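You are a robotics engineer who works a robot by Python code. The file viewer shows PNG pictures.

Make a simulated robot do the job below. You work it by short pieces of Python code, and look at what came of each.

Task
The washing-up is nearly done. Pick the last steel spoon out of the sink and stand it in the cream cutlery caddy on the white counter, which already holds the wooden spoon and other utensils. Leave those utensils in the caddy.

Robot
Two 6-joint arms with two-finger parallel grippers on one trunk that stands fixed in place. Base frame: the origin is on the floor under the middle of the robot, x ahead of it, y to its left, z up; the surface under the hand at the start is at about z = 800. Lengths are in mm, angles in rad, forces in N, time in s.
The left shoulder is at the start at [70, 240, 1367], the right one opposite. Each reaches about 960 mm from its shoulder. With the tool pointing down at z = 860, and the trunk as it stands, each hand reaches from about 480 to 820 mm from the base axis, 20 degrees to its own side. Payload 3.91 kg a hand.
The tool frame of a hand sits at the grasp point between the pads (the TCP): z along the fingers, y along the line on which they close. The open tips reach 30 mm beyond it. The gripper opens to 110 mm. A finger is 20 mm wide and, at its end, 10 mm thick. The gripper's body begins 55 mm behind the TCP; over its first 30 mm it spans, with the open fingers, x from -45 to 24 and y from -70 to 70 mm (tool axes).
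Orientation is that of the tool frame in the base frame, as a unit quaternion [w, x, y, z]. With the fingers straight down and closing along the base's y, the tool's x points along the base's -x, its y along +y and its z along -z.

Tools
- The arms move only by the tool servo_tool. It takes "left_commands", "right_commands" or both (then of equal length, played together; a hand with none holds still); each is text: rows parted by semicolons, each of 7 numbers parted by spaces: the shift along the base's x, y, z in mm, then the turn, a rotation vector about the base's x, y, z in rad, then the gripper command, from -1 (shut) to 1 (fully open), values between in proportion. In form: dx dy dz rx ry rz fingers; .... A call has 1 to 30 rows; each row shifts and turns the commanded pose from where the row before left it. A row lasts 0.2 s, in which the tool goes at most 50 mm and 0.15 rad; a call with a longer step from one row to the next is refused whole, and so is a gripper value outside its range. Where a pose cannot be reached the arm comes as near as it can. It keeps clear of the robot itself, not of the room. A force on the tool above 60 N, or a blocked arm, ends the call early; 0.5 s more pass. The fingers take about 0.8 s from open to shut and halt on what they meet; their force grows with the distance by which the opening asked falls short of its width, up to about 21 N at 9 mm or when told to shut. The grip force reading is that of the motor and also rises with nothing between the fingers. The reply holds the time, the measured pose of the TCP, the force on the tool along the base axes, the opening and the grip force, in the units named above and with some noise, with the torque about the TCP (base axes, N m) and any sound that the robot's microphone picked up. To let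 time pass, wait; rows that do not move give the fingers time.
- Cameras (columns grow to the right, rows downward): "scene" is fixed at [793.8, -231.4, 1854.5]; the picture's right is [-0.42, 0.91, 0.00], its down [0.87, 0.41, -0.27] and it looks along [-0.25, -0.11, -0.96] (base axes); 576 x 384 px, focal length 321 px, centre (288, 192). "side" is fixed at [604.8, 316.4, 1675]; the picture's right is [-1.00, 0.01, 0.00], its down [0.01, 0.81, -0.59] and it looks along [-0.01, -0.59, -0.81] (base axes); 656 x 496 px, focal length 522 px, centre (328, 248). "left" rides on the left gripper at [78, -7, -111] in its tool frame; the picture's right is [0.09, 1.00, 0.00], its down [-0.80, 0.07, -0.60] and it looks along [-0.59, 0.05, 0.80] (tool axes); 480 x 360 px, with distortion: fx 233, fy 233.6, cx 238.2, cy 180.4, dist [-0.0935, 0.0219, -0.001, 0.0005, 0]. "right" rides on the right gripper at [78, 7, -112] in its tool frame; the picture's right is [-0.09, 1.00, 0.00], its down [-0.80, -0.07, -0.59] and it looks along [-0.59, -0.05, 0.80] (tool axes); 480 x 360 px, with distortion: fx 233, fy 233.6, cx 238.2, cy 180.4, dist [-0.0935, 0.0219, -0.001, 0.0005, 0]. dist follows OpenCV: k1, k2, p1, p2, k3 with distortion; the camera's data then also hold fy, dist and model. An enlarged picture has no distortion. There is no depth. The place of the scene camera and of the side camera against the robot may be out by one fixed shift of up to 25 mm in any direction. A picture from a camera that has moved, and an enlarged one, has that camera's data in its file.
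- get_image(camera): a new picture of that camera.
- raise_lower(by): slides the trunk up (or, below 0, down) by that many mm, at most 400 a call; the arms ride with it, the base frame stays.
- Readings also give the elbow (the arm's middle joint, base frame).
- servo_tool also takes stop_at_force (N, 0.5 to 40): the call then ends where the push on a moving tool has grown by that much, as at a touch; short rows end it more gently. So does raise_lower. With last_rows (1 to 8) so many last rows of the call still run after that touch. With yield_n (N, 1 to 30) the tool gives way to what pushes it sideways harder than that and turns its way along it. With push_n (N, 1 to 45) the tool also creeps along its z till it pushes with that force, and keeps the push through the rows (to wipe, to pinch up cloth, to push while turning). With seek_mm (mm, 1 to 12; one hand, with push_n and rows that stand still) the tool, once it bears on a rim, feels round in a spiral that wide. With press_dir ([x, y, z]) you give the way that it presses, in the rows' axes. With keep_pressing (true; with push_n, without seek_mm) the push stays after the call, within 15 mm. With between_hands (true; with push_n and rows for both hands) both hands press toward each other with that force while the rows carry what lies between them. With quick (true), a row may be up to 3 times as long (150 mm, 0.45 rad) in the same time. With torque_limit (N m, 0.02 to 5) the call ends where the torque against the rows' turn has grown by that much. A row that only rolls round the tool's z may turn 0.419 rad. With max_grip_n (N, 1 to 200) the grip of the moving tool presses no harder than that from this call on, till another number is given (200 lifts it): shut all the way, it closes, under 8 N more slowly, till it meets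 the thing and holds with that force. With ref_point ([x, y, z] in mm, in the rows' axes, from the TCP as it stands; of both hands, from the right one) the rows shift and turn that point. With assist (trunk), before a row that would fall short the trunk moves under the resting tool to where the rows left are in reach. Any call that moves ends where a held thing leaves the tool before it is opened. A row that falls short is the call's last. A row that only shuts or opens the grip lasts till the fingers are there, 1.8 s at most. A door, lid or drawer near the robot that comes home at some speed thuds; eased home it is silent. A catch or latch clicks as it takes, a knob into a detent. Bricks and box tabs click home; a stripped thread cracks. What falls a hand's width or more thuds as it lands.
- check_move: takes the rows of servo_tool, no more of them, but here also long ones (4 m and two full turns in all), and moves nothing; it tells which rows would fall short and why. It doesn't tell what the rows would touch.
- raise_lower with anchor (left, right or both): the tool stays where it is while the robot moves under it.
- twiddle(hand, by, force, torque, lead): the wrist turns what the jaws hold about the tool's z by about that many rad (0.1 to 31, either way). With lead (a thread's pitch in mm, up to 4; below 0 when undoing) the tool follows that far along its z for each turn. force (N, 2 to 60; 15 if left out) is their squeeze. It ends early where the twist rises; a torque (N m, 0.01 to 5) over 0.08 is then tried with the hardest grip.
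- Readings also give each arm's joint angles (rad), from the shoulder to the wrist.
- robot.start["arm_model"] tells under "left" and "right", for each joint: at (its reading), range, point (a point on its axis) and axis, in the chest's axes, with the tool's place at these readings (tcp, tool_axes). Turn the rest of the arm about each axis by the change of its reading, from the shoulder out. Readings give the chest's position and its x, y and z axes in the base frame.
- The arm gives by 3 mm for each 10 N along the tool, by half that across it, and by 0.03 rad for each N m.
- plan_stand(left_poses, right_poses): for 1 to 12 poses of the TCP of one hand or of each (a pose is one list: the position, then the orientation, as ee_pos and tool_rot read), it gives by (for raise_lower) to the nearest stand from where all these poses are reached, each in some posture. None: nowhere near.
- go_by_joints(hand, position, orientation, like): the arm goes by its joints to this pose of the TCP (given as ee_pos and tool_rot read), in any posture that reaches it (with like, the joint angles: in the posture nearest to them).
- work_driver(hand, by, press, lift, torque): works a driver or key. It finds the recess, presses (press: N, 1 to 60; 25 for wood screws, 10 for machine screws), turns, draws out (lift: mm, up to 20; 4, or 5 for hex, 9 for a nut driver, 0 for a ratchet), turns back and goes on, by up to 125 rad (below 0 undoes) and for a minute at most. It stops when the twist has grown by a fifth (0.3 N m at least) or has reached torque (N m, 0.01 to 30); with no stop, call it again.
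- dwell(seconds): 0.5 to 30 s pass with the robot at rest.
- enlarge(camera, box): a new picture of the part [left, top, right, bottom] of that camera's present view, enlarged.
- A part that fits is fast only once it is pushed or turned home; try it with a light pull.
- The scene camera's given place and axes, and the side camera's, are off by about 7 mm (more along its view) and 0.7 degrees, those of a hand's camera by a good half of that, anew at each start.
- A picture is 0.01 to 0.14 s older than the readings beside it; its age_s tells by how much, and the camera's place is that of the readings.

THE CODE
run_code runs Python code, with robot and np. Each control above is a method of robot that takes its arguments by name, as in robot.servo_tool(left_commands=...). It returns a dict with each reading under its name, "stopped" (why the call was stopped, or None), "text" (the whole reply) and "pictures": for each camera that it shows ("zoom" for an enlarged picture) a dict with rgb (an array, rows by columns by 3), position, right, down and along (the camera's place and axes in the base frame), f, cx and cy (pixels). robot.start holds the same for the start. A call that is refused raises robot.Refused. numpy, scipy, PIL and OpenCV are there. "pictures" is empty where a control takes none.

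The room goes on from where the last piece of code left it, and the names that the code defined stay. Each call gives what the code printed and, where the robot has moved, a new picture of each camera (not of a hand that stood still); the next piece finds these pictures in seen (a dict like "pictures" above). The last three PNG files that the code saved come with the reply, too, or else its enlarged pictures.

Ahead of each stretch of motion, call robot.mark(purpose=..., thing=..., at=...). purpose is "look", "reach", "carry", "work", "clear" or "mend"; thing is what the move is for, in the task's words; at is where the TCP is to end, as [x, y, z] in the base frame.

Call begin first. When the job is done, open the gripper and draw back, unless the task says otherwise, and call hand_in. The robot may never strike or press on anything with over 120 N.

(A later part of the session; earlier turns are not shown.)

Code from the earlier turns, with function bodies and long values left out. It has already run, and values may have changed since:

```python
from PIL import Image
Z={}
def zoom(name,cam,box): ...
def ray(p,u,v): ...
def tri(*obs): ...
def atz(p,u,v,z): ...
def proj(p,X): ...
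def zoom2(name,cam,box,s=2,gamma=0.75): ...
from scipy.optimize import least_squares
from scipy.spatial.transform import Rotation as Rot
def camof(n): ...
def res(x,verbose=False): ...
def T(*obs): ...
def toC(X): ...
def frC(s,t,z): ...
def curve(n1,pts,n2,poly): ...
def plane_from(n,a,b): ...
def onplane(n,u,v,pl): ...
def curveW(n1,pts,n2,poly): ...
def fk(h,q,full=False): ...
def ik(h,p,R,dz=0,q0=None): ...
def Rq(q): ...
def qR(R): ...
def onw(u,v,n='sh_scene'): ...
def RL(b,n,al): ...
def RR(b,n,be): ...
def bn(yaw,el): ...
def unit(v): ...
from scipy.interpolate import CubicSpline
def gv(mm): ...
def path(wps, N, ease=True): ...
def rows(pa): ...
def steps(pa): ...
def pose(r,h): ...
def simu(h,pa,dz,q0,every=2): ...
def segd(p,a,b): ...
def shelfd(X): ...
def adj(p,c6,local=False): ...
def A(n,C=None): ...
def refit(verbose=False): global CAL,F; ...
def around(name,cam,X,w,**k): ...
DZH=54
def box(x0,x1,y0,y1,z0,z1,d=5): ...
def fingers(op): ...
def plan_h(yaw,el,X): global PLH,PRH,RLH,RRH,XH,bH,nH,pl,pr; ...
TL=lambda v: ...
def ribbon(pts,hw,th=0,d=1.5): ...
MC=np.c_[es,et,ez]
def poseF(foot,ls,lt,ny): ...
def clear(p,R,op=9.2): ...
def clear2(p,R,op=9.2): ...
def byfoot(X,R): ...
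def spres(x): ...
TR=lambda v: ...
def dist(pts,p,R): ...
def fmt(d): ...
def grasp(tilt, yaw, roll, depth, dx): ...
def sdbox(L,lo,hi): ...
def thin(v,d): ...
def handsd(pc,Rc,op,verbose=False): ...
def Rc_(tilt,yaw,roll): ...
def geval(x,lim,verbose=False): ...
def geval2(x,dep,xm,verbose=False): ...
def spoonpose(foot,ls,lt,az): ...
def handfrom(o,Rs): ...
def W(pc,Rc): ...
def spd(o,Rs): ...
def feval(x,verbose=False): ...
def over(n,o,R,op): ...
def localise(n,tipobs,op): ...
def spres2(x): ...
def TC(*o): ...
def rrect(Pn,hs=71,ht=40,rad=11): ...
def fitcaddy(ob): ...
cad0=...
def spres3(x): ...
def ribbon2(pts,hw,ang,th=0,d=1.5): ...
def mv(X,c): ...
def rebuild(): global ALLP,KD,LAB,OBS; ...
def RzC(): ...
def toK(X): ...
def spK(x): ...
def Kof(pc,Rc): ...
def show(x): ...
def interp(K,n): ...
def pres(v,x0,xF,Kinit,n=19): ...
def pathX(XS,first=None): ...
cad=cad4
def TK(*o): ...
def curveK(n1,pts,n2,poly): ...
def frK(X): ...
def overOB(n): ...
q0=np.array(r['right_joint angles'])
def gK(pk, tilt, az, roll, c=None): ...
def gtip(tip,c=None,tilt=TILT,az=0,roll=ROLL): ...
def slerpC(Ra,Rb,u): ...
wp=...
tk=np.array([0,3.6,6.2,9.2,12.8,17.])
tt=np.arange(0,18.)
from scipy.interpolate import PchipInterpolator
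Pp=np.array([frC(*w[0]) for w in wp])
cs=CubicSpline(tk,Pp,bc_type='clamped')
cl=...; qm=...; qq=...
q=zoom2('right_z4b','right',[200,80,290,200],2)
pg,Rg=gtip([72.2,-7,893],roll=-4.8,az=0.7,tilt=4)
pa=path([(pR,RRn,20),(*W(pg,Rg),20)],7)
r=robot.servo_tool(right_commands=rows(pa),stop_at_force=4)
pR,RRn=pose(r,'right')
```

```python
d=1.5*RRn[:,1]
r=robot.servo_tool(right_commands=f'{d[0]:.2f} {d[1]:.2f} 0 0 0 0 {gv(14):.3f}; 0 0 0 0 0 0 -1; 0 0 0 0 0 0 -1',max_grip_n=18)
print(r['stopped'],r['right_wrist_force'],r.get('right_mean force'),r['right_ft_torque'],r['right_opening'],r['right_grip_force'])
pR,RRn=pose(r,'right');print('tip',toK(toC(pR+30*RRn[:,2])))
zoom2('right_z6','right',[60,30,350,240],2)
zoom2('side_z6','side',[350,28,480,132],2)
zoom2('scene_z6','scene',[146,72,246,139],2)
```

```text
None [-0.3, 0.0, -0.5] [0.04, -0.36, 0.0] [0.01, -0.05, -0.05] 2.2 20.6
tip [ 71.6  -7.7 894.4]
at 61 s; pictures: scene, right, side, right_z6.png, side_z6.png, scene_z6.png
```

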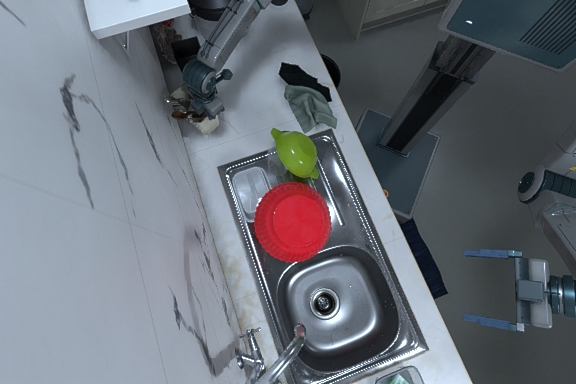

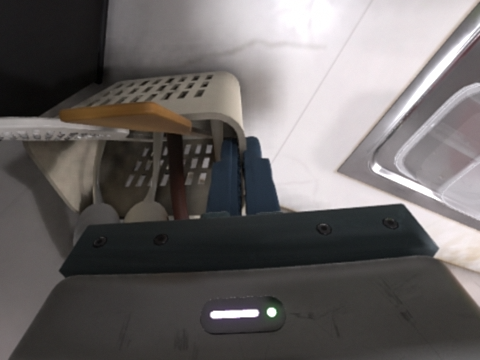

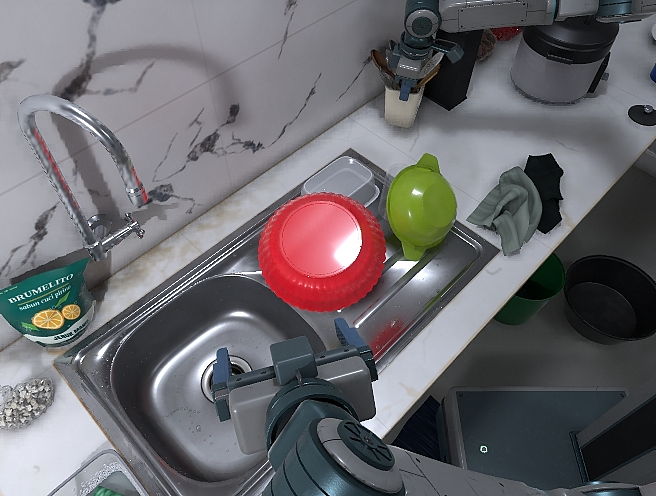

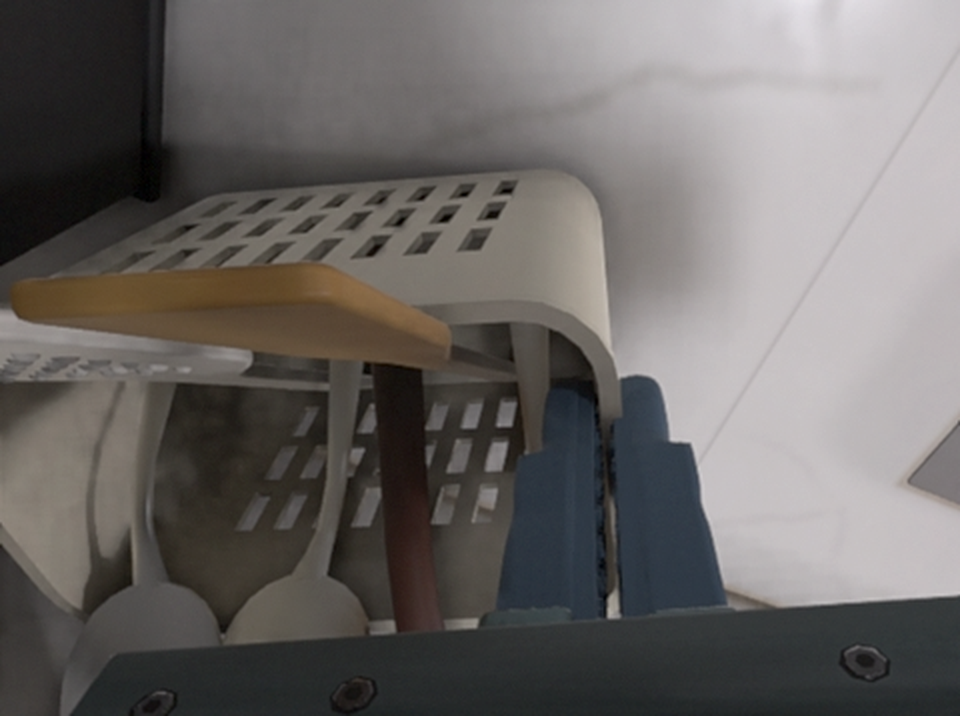

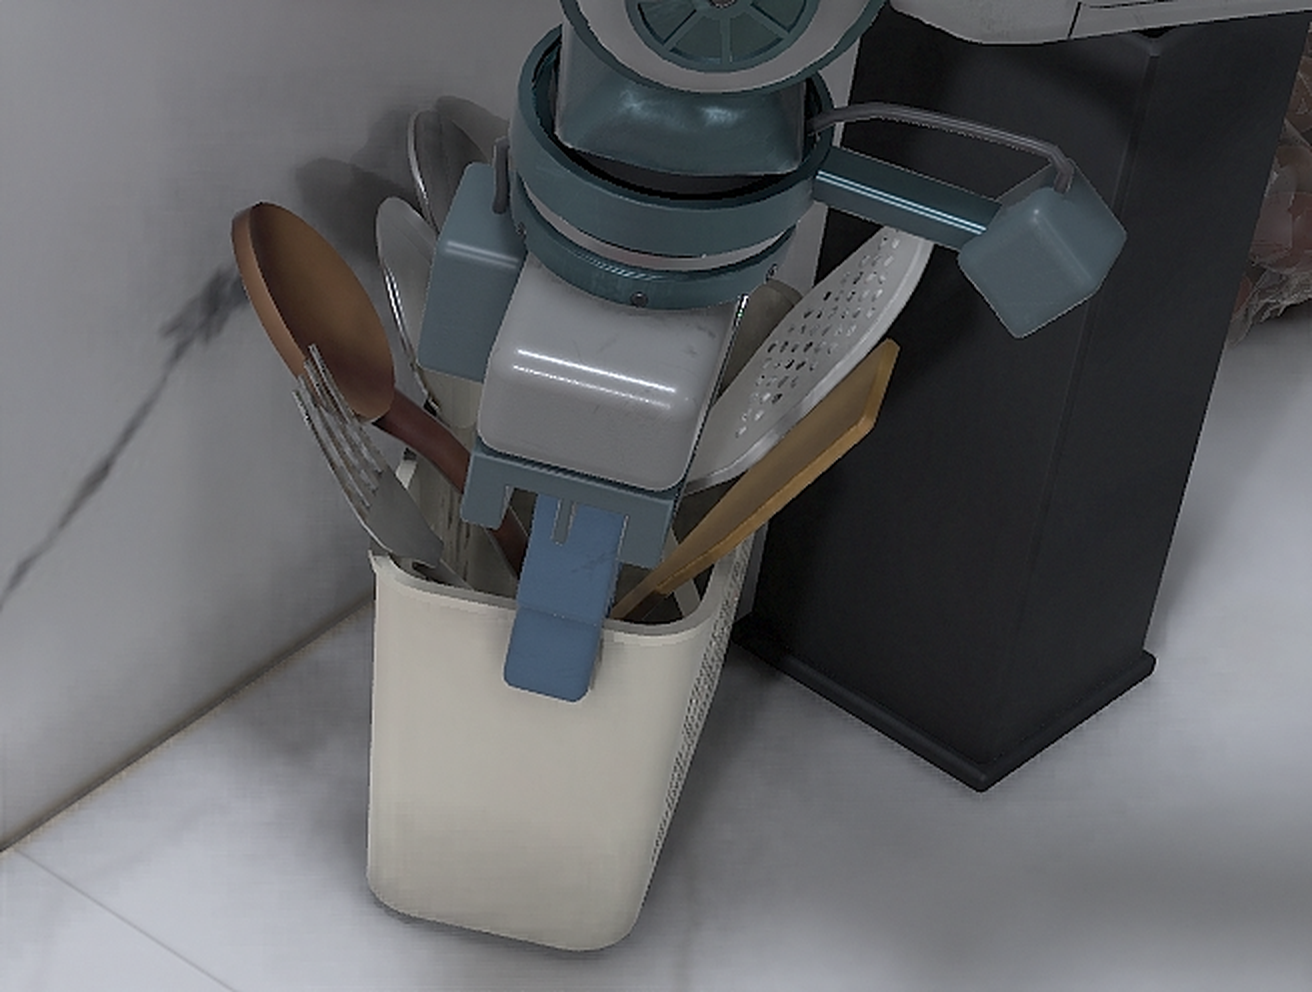

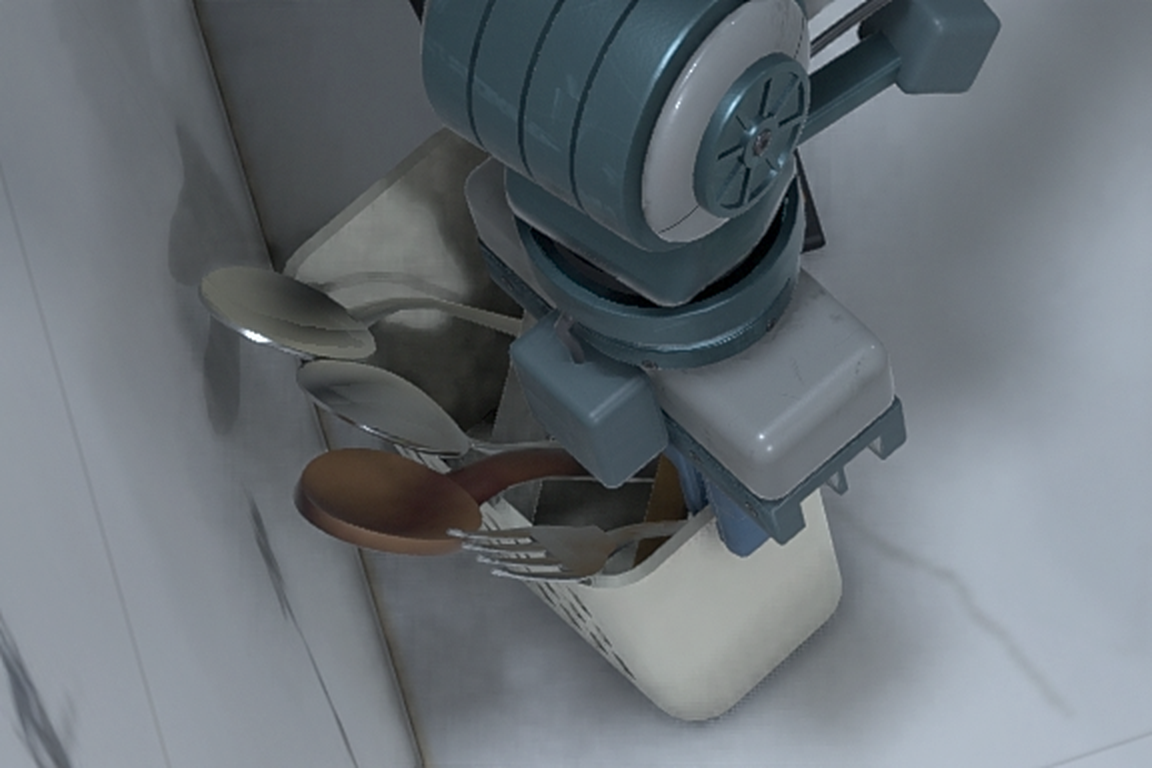

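```python
print('wood tip',TK(('side_z4',262,178),('scene_z4',268,462)),TK(('side_z6',250,206),('scene_z6',299,484)))
print('steel tip',TK(('side_z4',435,104),('scene_z4',194,272)),TK(('side_z6',422,109),('scene_z6',202,283)))
print('our tip',TK(('side_z4',438,186),('scene_z4',316,352)),TK(('side_z6',388,199),('scene_z6',298,370)))
print('fork tine',TK(('side_z4',324,322),('scene_z4',424,509)),TK(('side_z6',312,346),('scene_z6',448,533)))
# rigid fit of the caddy's motion from slot corners in the hand camera + rim
a=seen['right'];Z['right_f6']=a
zoom2('right_z6b','right',[60,60,260,150],2)
zoom2('left_z6','left',[88,60,152,130],2)
```

```text
wood tip (array([ 15.3,  86.1, 973.1]), array([1.6, 1.6])) (array([ 26.8,  85.6, 973.2]), array([2.3, 2.3]))
steel tip (array([-56.1,  57.8, 955.1]), array([1.5, 1.5])) (array([-49.7,  59.5, 957.6]), array([2., 2.]))
our tip (array([-11.6,  50.1, 959.6]), array([1.6, 1.6])) (array([-11.3,  59.3, 956.1]), array([1.6, 1.6]))
fork tine (array([ 44.3,  63.5, 956. ]), array([0., 0.])) (array([ 54.3,  64. , 955.8]), array([0., 0.]))
at 66 s; pictures: right_z6b.png, left_z6.png
```

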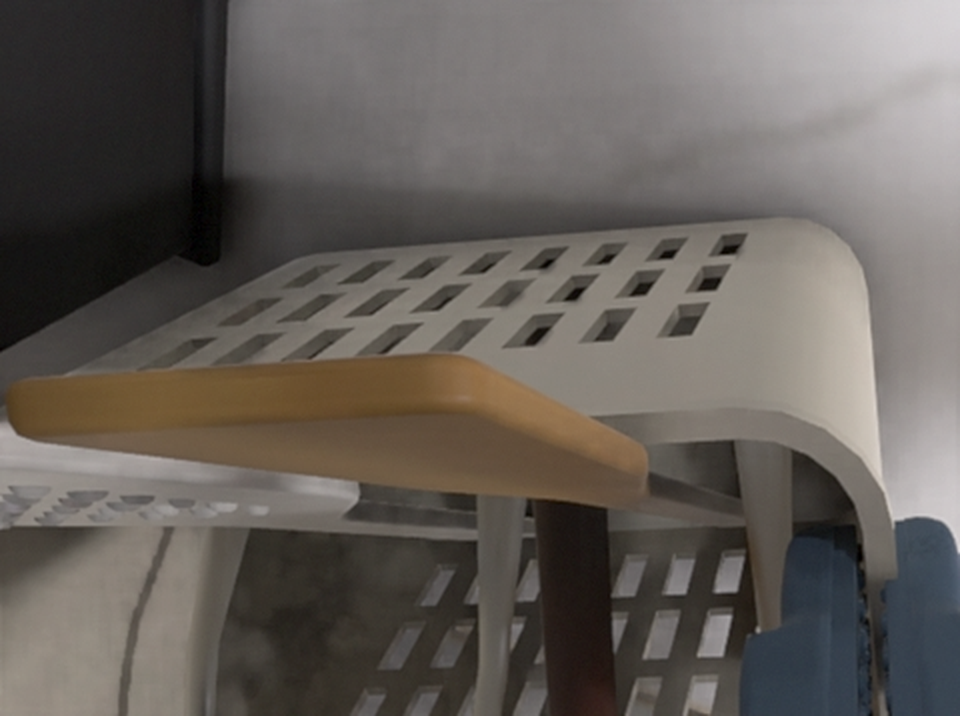

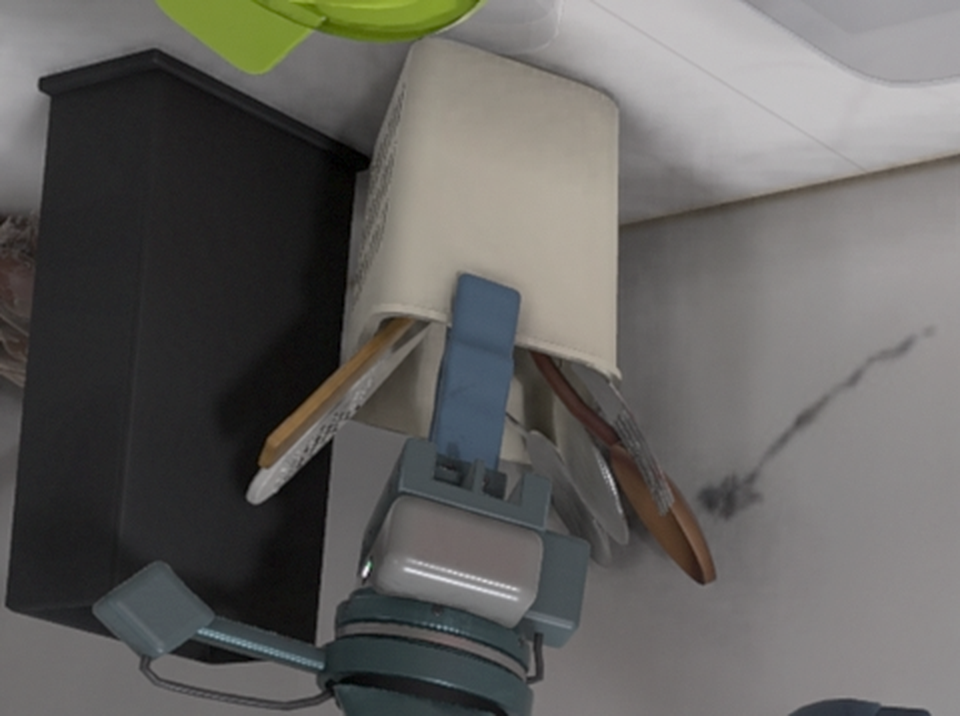

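```python
pc=toC(pR);Rc=MC.T@RRn;pk=toK(pc);Rk=RzC().T@Rc
tgt=np.array([0,-7.5,np.radians(-2)])
N=12;PP=[];RRs=[]
piv=np.array([64,0,798.5])
for i in range(N+1):
    u=i/N;w=u*u*(3-2*u);ws=min(1,u*1.25);ws=ws*ws*(3-2*ws)
    c=cad+(tgt-cad)*np.array([ws,w,w]);a=np.radians(1.0)*w
    Ry=np.array([[np.cos(a),0,-np.sin(a)],[0,1,0],[np.sin(a),0,np.cos(a)]])
    Rz=np.array([[np.cos(c[2]),-np.sin(c[2]),0],[np.sin(c[2]),np.cos(c[2]),0],[0,0,1]])
    p_,R_=W(Rz@(piv+Ry@(pk-piv))+[c[0],c[1],0],Rz@Ry@Rk);PP.append(p_);RRs.append(R_)
pa=(np.array(PP),Rot.from_matrix(np.array(RRs)),np.zeros(N+1))
print(steps(pa),PP[-1]-PP[0])
robot.mark(purpose='mend',thing='cream cutlery caddy',at=[float(v) for v in PP[-1]])
r=robot.servo_tool(right_commands=rows(pa),stop_at_force=10)
print(r['stopped'],r['right_wrist_force'],r['right_ft_torque'],r['right_opening'],r['right_grip_force'])
if r['stopped'] is None:
    robot.mark(purpose='clear',thing='cream cutlery caddy',at=[float(v) for v in PP[-1]])
    r=robot.servo_tool(right_commands='; '.join([f'0 0 0 0 0 0 {gv(18):.3f}']*2))
    print(r['stopped'],r['right_wrist_force'],r['right_opening'])
pR,RRn=pose(r,'right');print(pR-PP[-1])
zoom2('right_z7','right',[60,30,350,240],2)
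zoom2('side_z7','side',[350,28,480,132],2)
zoom2('scene_z7','scene',[146,72,246,139],2)
```

```text
(np.float64(4.0), np.float64(0.045)) [30.  -1.3  0.2]
None [0.5, -0.4, -0.1] [0.17, 0.0, 0.02] 2.3 21.1
None [0.8, 0.2, -0.1] 18.2
[1.9 0.  0.2]
at 70 s; pictures: scene, right, side, right_z7.png, side_z7.png, scene_z7.png
```

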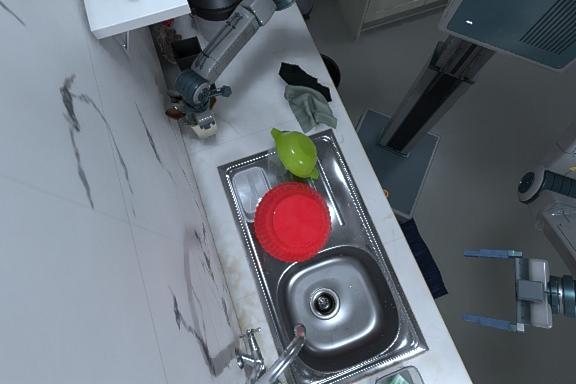

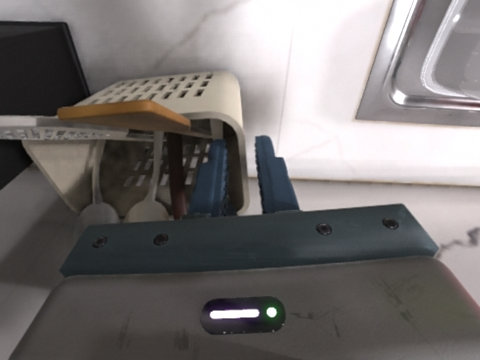

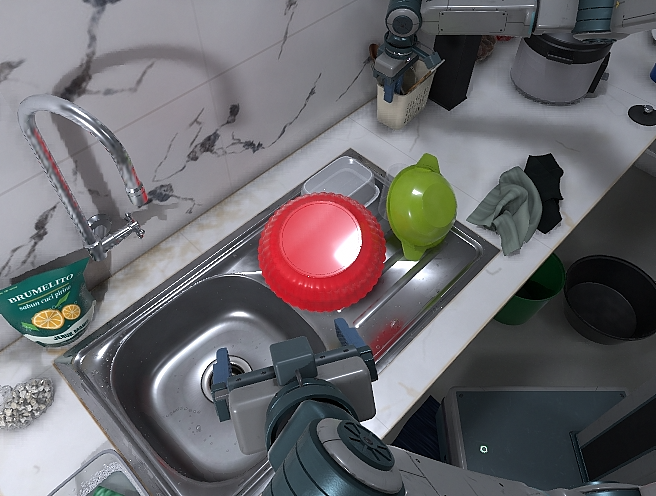

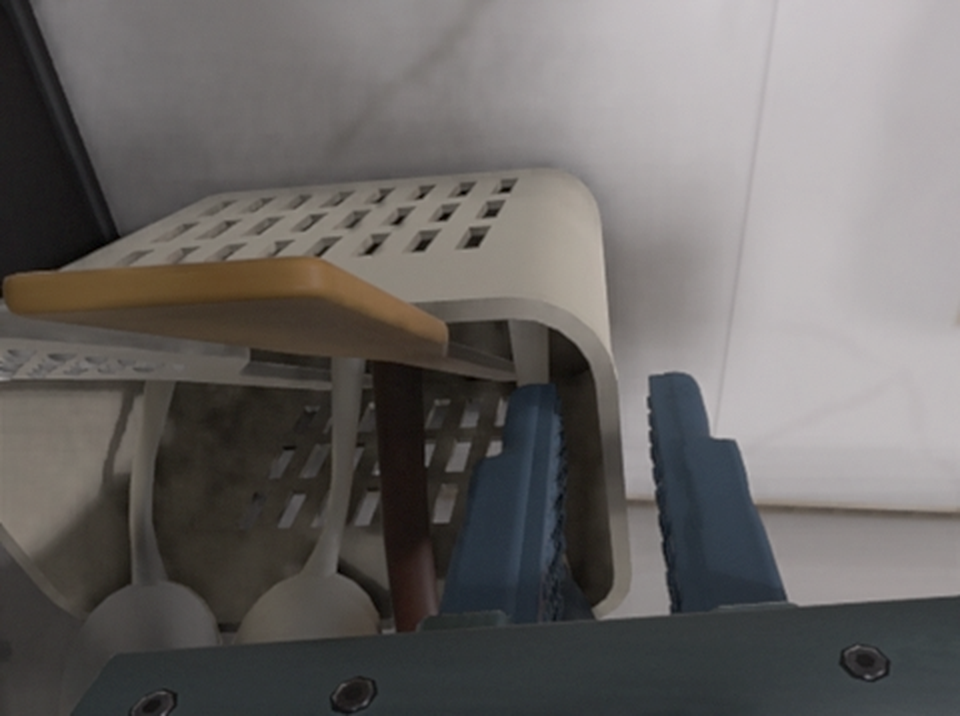

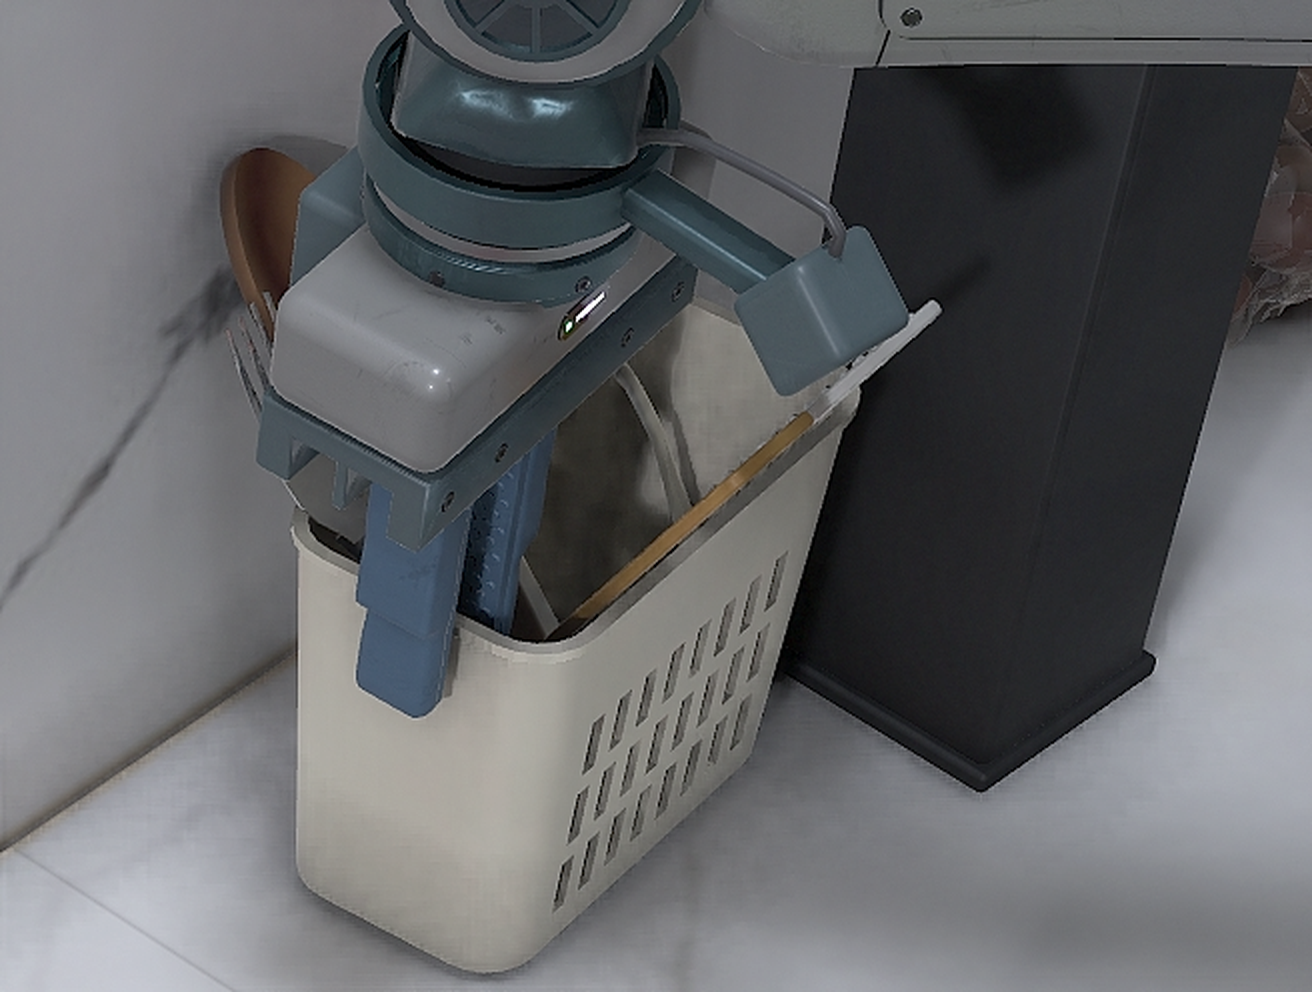

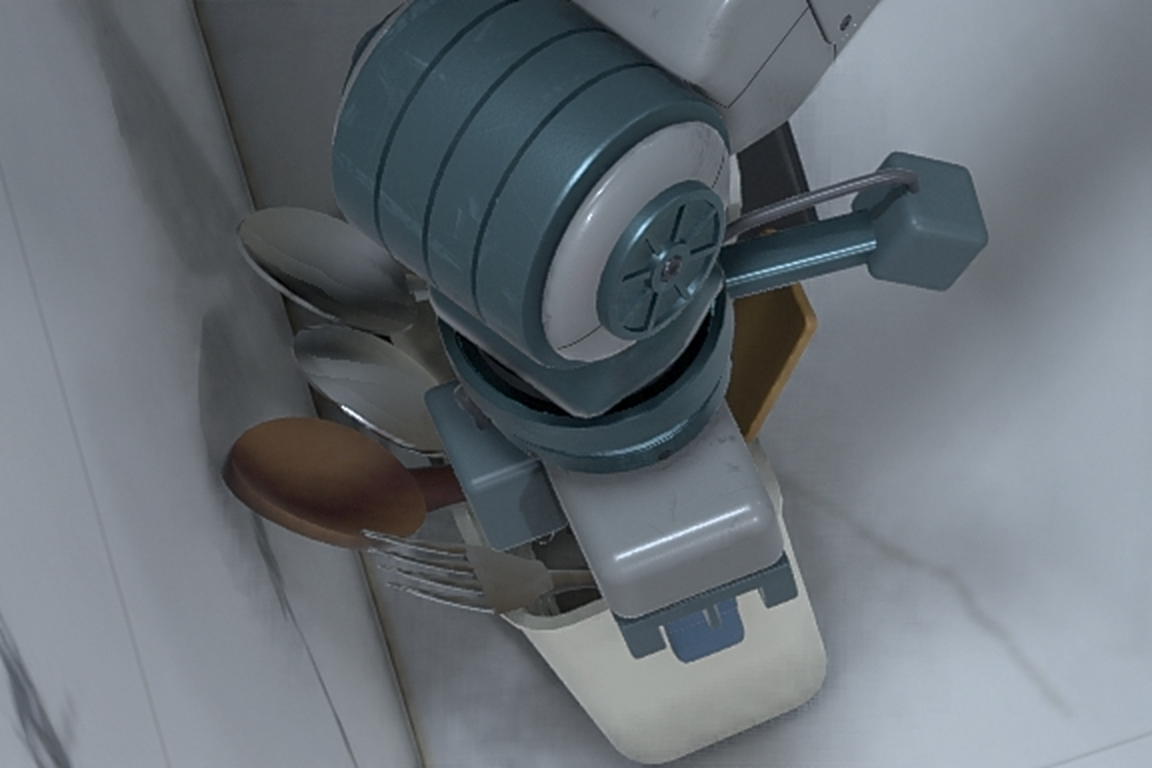

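```python
pc=toC(pR);Rc=MC.T@RRn
# obstacles follow the caddy: express hand poses in the old caddy placement for the clearance check
def back(pc_,Rc_):
    c=tgt;Rz=np.array([[np.cos(c[2]),-np.sin(c[2]),0],[np.sin(c[2]),np.cos(c[2]),0],[0,0,1]])
    return frK(Rz.T@(pc_-[c[0],c[1],0])),RzC()@Rz.T@Rc_
Pp=np.array([pR,frC(*(pc+[2,-1,24])),frC(*(pc+[22,-8,65])),frC(*(pc+[150,-70,135]))])
tk=[0,2.8,5.2,12];tt=np.arange(13.)
pp=np.stack([PchipInterpolator([-1]+tk+[13],np.r_[Pp[0,i],Pp[:,i],Pp[-1,i]])(tt) for i in range(3)],1)
op=np.interp(tt,[0,5,10],[18,18,110])
pa=(pp,Rot.from_matrix(np.array([RRn]*13)),op)
qq=np.array(r['right_joint angles']);ok=True
for p_,o_ in zip(pp,op):
    qq,e,pts=ik('right',p_,RRn,DZH,qq);b=back(toC(p_),Rc)
    print(toC(p_),round(o_),handsd(*b,o_,True),np.round(qq,2).tolist(),round(e),round(min(shelfd(p) for p in pts)))
    ok&=e<2 and min(handsd(*b,o_))>3 and qq[1]<1.4
print(steps(pa),ok)
if ok:
    robot.mark(purpose='clear',thing='cream cutlery caddy',at=[float(v) for v in pp[-1]])
    r=robot.servo_tool(right_commands=rows(pa))
    print(r['stopped']);print(r['text'])
    pR,RRn=pose(r,'right')
    zoom2('left_z8','left',[88,60,152,130],2)
    zoom2('side_z8','side',[350,28,480,132],2)
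    zoom2('scene_z8','scene',[146,72,246,139],2)
```

```text
[ 72.7 -18.1 924.6] 18 F caddy:7.5 orange:11.3 fork:12.4 | B orange:31.5 white:35.6 fork:40.5 [0.05, 0.91, 0.0, 1.29, 0.83, -1.42, 0.48] 0 229
[ 73.  -18.2 929. ] 18 F caddy:7.7 orange:12.5 fork:14.8 | B orange:33.7 white:38.6 fork:43.7 [0.05, 0.92, 0.0, 1.3, 0.84, -1.43, 0.48] 0 225
[ 73.7 -18.6 939.1] 18 F caddy:7.9 orange:14.8 fork:22.3 | B orange:39.2 white:46.5 fork:52.0 [0.04, 0.94, 0.0, 1.33, 0.86, -1.44, 0.5] 0 215
[ 75.1 -19.3 951.1] 18 F caddy:14.3 orange:18.7 fork:32.5 | B orange:47.5 white:56.3 fork:62.6 [0.03, 0.96, 0.0, 1.35, 0.88, -1.46, 0.52] 0 203
[ 81.8 -21.5 968.5] 18 F orange:27.0 caddy:29.7 fork:46.9 | B orange:61.5 white:72.6 fork:79.6 [0.03, 0.98, 0.0, 1.4, 0.9, -1.49, 0.55] 0 185
[ 92.5 -25.3 986.7] 18 F orange:36.8 caddy:48.4 fork:60.9 | B orange:77.7 white:91.8 knife:94.6 [0.04, 1.0, 0.0, 1.45, 0.91, -1.53, 0.59] 0 167
[ 106.3  -31.1 1000.6] 36 F orange:41.3 caddy:63.2 white:72.5 | B orange:90.6 knife:108.5 white:109.5 [0.05, 1.0, 0.0, 1.5, 0.91, -1.56, 0.63] 0 154
[ 127.4  -40.9 1014.7] 55 F orange:48.1 caddy:79.9 white:87.9 | B orange:105.4 knife:127.4 wall:128.2 [0.07, 0.98, 0.0, 1.56, 0.89, -1.62, 0.67] 0 144
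[ 152.4  -53.1 1028.4] 73 F orange:62.1 caddy:98.6 white:107.0 | B orange:125.3 wall:149.9 knife:150.5 [0.1, 0.95, 0.0, 1.62, 0.87, -1.69, 0.72] 0 140
[ 177.9  -65.7 1040.6] 92 F orange:80.7 caddy:117.7 white:127.1 | B orange:147.7 wall:172.3 knife:175.8 [0.13, 0.9, 0.0, 1.68, 0.83, -1.77, 0.76] 0 143
[ 200.5  -76.9 1050.5] 110 F orange:97.7 caddy:134.0 white:144.1 | B orange:168.6 wall:192.2 knife:199.0 [0.17, 0.85, 0.0, 1.73, 0.79, -1.84, 0.78] 0 150
[ 216.6  -85.  1057.2] 110 F orange:115.2 caddy:149.0 white:161.8 | B orange:183.8 wall:206.4 knife:215.9 [0.2, 0.81, 0.0, 1.75, 0.75, -1.89, 0.8] 0 158
[ 222.7  -88.1 1059.6] 110 F orange:121.8 caddy:154.9 white:168.5 | B orange:189.7 wall:211.8 knife:222.4 [0.21, 0.8, 0.0, 1.76, 0.74, -1.91, 0.8] 0 162
(np.float64(31.0), np.float64(0.0)) True
None
clock: 72.7
left_ee_pos: [643.0, 116.7, 1214.2]
left_tool_rot: [0.349, 0.54, 0.718, -0.266]
left_wrist_force: [-0.3, -0.4, 0.3]
left_ft_torque: [0.0, 0.0, -0.01]
left_opening: 109.4
left_grip_force: 0.0
left_joint angles: [0.62, 0.059, 0.0, 1.712, 0.967, -1.834, -0.801]
left_elbow: [322.9, 265.6, 1101.6]
right_ee_pos: [493.7, -514.7, 1060.5]
right_tool_rot: [0.021, 0.334, 0.941, -0.043]
right_wrist_force: [0.1, 0.6, -0.1]
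right_ft_torque: [0.03, 0.0, -0.02]
right_opening: 110.0
right_grip_force: 0.1
right_joint angles: [0.197, 0.798, 0.0, 1.777, 0.738, -1.909, 0.805]
right_elbow: [143.2, -535.8, 1144.6]
right joints allow a turn about the tool's z of: [2.094, -3.665]
trunk travel left (down, up): [-916.0, 24.0]
chest position: [4.5, -2.2, 1420.2]
chest axes: [[1.0, 0.0, -0.0029], [0.0, 1.0, 0.001], [0.0029, -0.001, 1.0]]
at 73 s; pictures: scene, right, side, left_z8.png, side_z8.png, scene_z8.png
```

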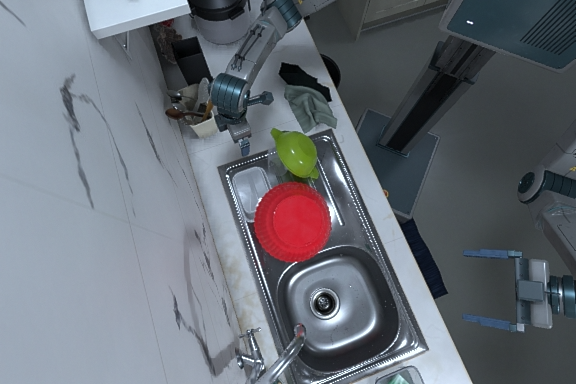

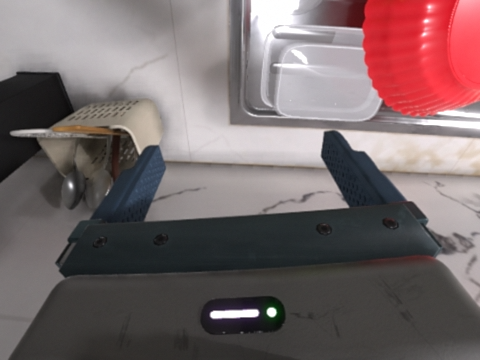

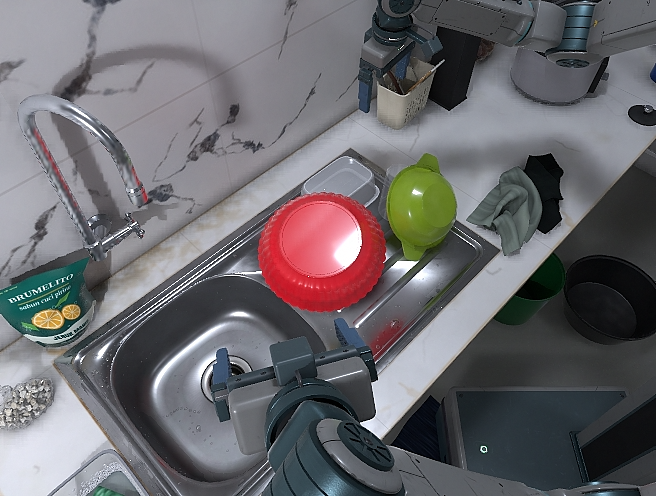

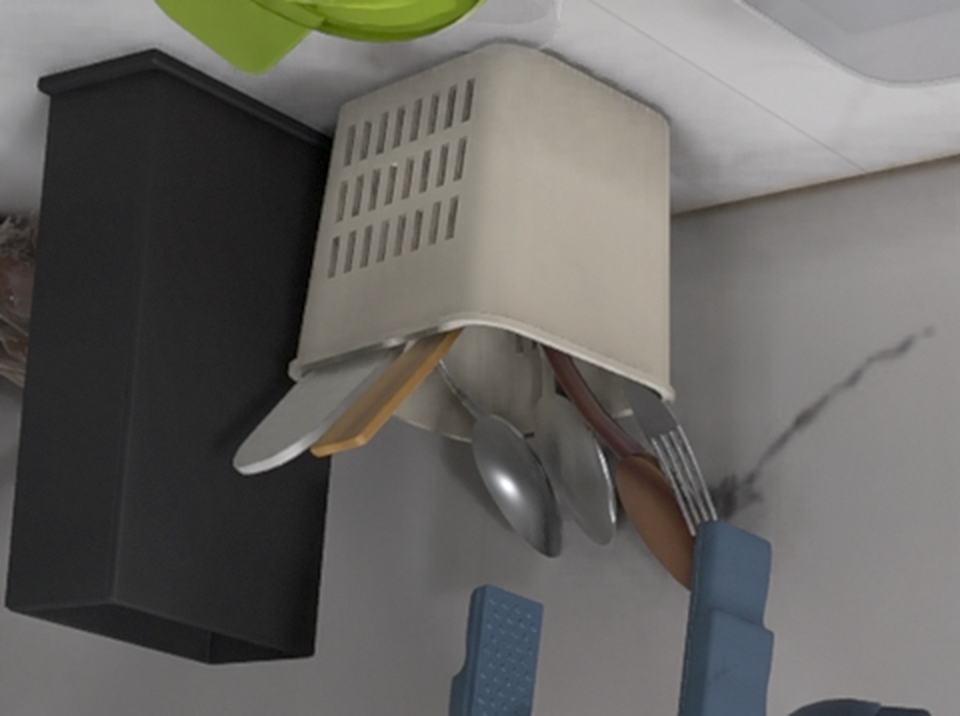

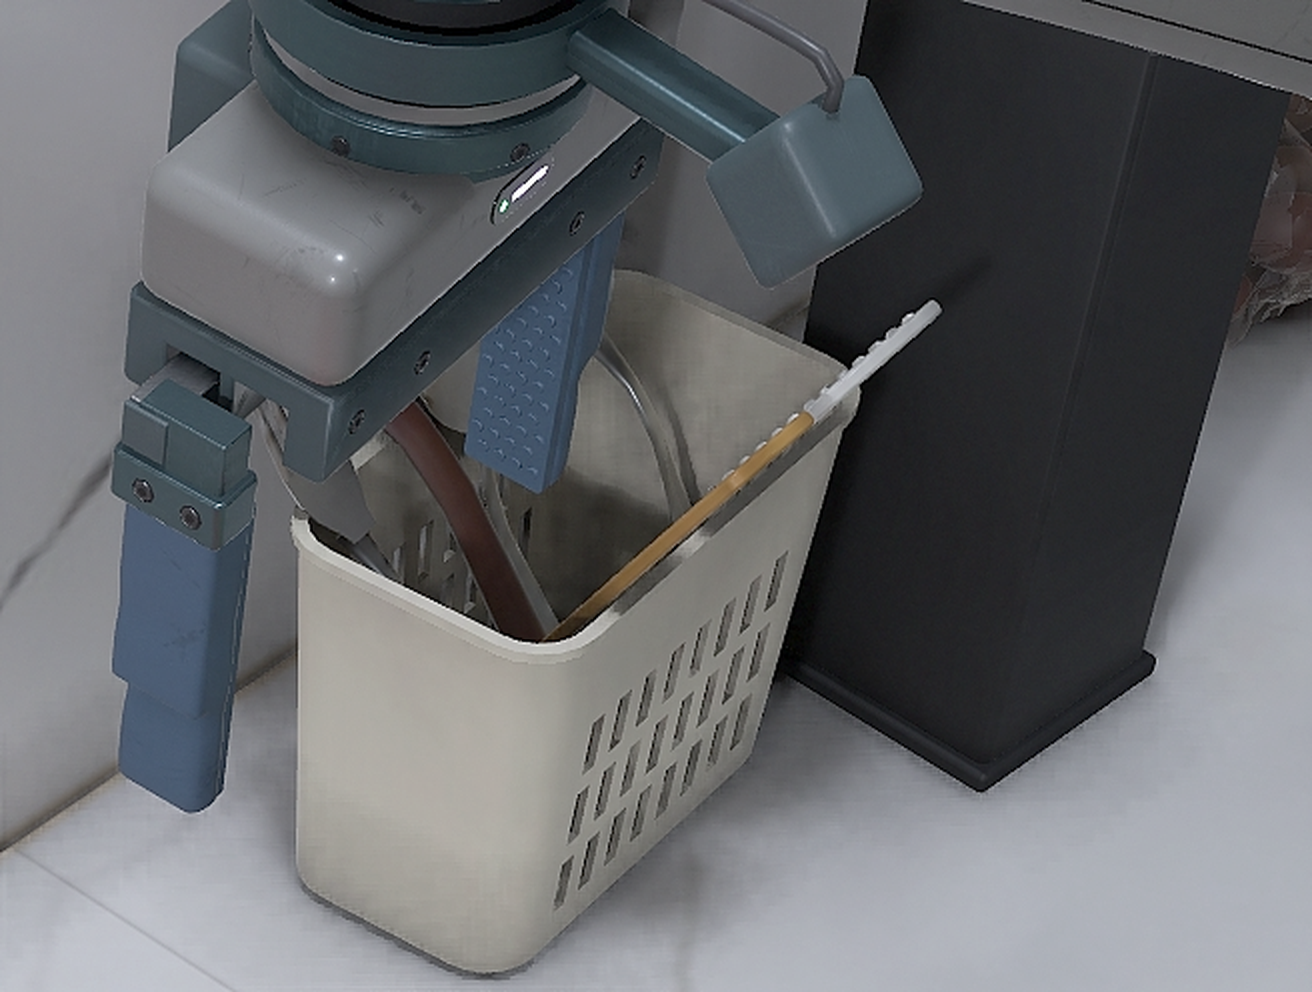

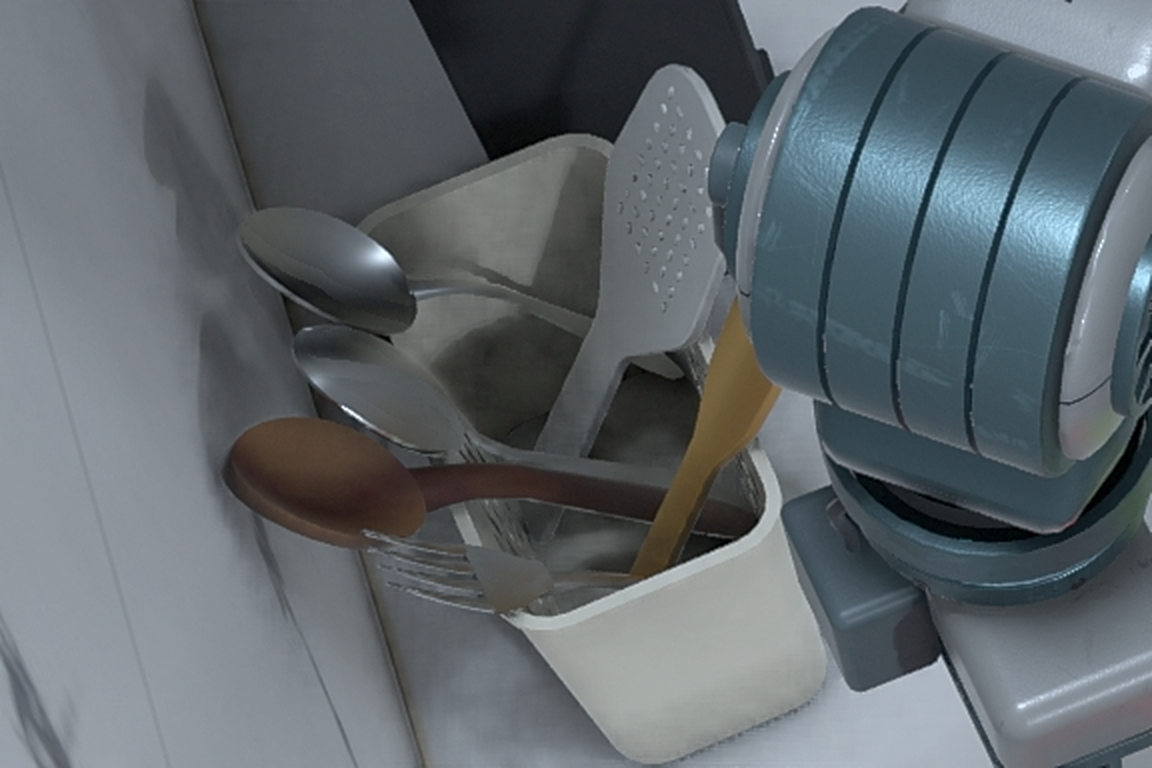

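```python
cf=fitcaddy({'side_z8':[(340,558),(420,600),(490,632),(680,303),(780,353),(620,595)],'scene_z8':[(420,204),(520,166),(600,600),(700,558),(758,475)]})
print('start',cad0[:2],np.degrees(cad0[2]))
zoom2('scene_z9','scene',[146,72,246,139],2)
print('our tip',TC(('left_z8',605,543),('scene_z8',295,338)),'steel tip',TC(('left_z8',553,556),('scene_z8',239,224)))
s0=robot.start['pictures'];a=robot.get_image(camera='scene');b=robot.get_image(camera='side')
print(a['text'][:60])
Image.fromarray(np.concatenate([s0['scene']['rgb'],a['pictures']['scene']['rgb']],1)).save('cmp_scene.png')
Image.fromarray(np.concatenate([s0['side']['rgb'],b['pictures']['side']['rgb']],1)).save('cmp_side.png')
```

```text
caddy [2.3 1. ] -10.5 [-3.8  1.   3.6 -0.2 -2.   2.   1.4 -1.1 -3.2  1.9  0.6]
start [0.8 0.2] -0.47663446322903147
our tip (array([-10.3,  52.9, 952.1]), array([3.2, 3.2])) steel tip (array([-50.3,  55.1, 953. ]), array([3., 3.]))
taken
at 73 s; pictures: scene_z9.png, cmp_scene.png, cmp_side.png
```

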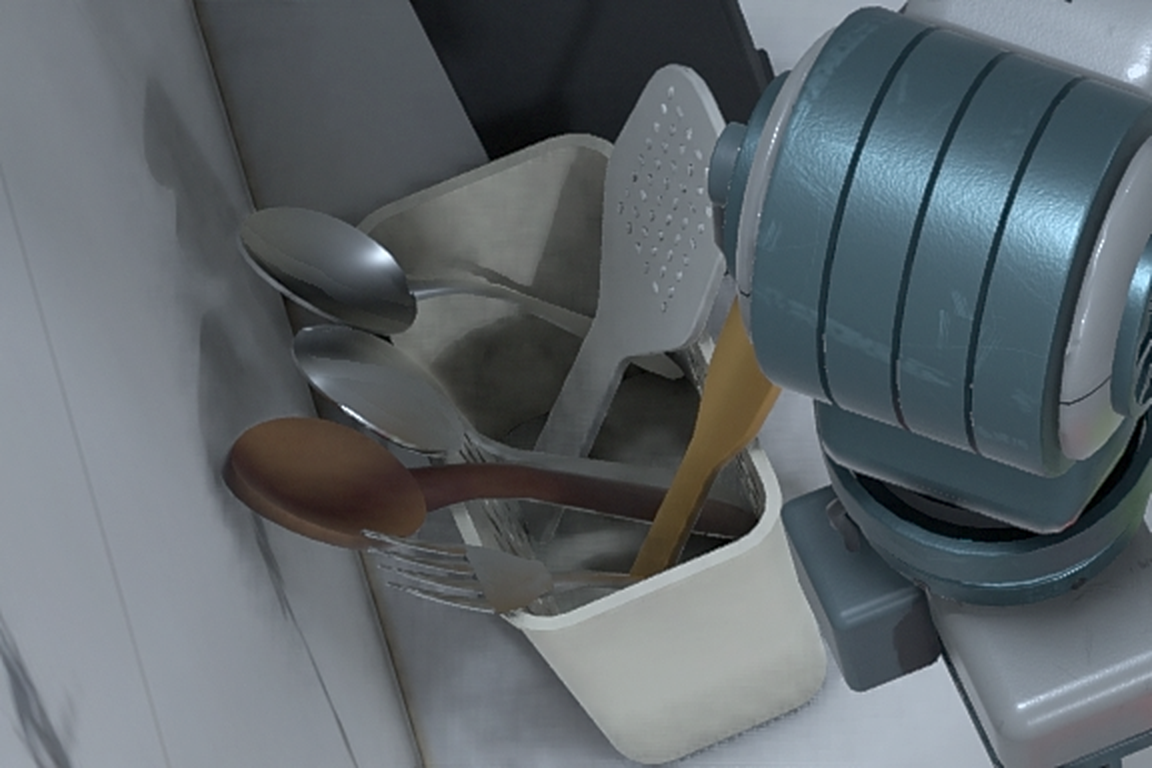

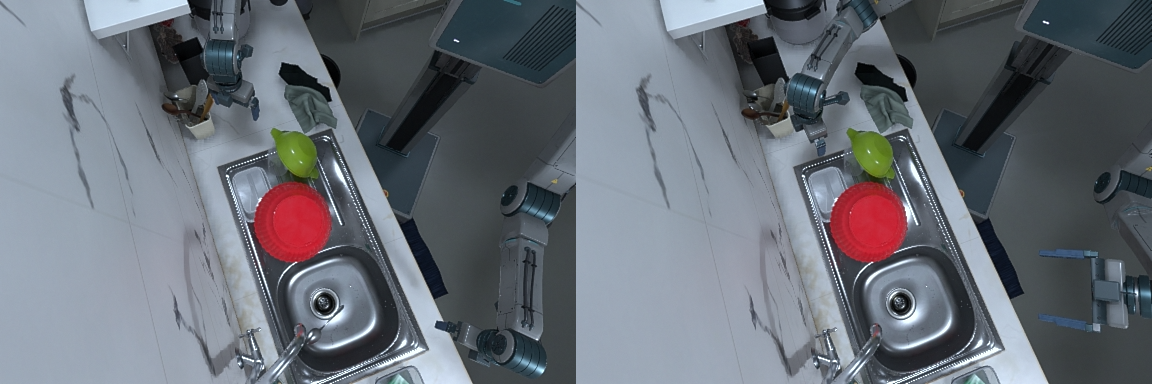

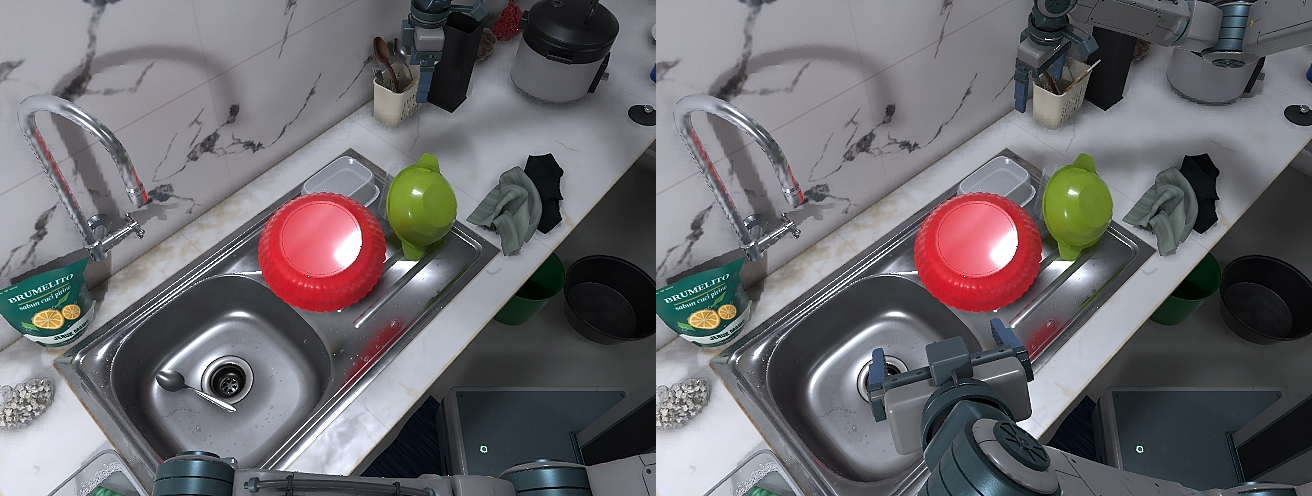

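```python
ob={'side_z8':[(340,558),(420,600),(490,632),(680,303),(780,353),(620,595)],'scene_z8':[(420,204),(520,166),(600,600),(700,558),(758,475)]}
Q=np.array([toC(atz(A(n),u,v,910))[:2] for n,uv in ob.items() for u,v in uv]);print(Q)
def f(x):
    c,s_=np.cos(x[2]),np.sin(x[2]);return rrect((Q-x[:2])@np.array([[c,-s_],[s_,c]]))
for x0 in [[0,-8,-0.03],[0,0,0],[1,-12,-0.1]]:
    s=least_squares(f,x0,x_scale=[1,1,0.01]);print(s.x[:2],np.degrees(s.x[2]).round(1),s.fun)
```

```text
[[ 72.7  11.9]
 [ 73.  -12.7]
 [ 71.9 -32.8]
 [-68.4   7.8]
 [-67.4 -23.8]
 [ 39.7 -48.7]
 [-70.    8.1]
 [-69.7 -22.8]
 [ 72.    4.9]
 [ 71.6 -25.4]
 [ 54.  -49.8]]
[ 1.6 -9. ] -0.3 [-0.1  0.4 -0.6 -0.9 -2.  -0.5  0.7  0.2 -0.7 -1.   0.5]
[ 1.6 -9. ] -0.3 [-0.1  0.4 -0.6 -0.9 -2.  -0.5  0.7  0.2 -0.7 -1.   0.5]
[ 1.6 -9. ] -0.3 [-0.1  0.4 -0.6 -0.9 -2.  -0.5  0.7  0.2 -0.7 -1.   0.5]
at 73 s; pictures: none, as the robot has not moved
```

Request:
hand_in()

```text
Handed in.
```

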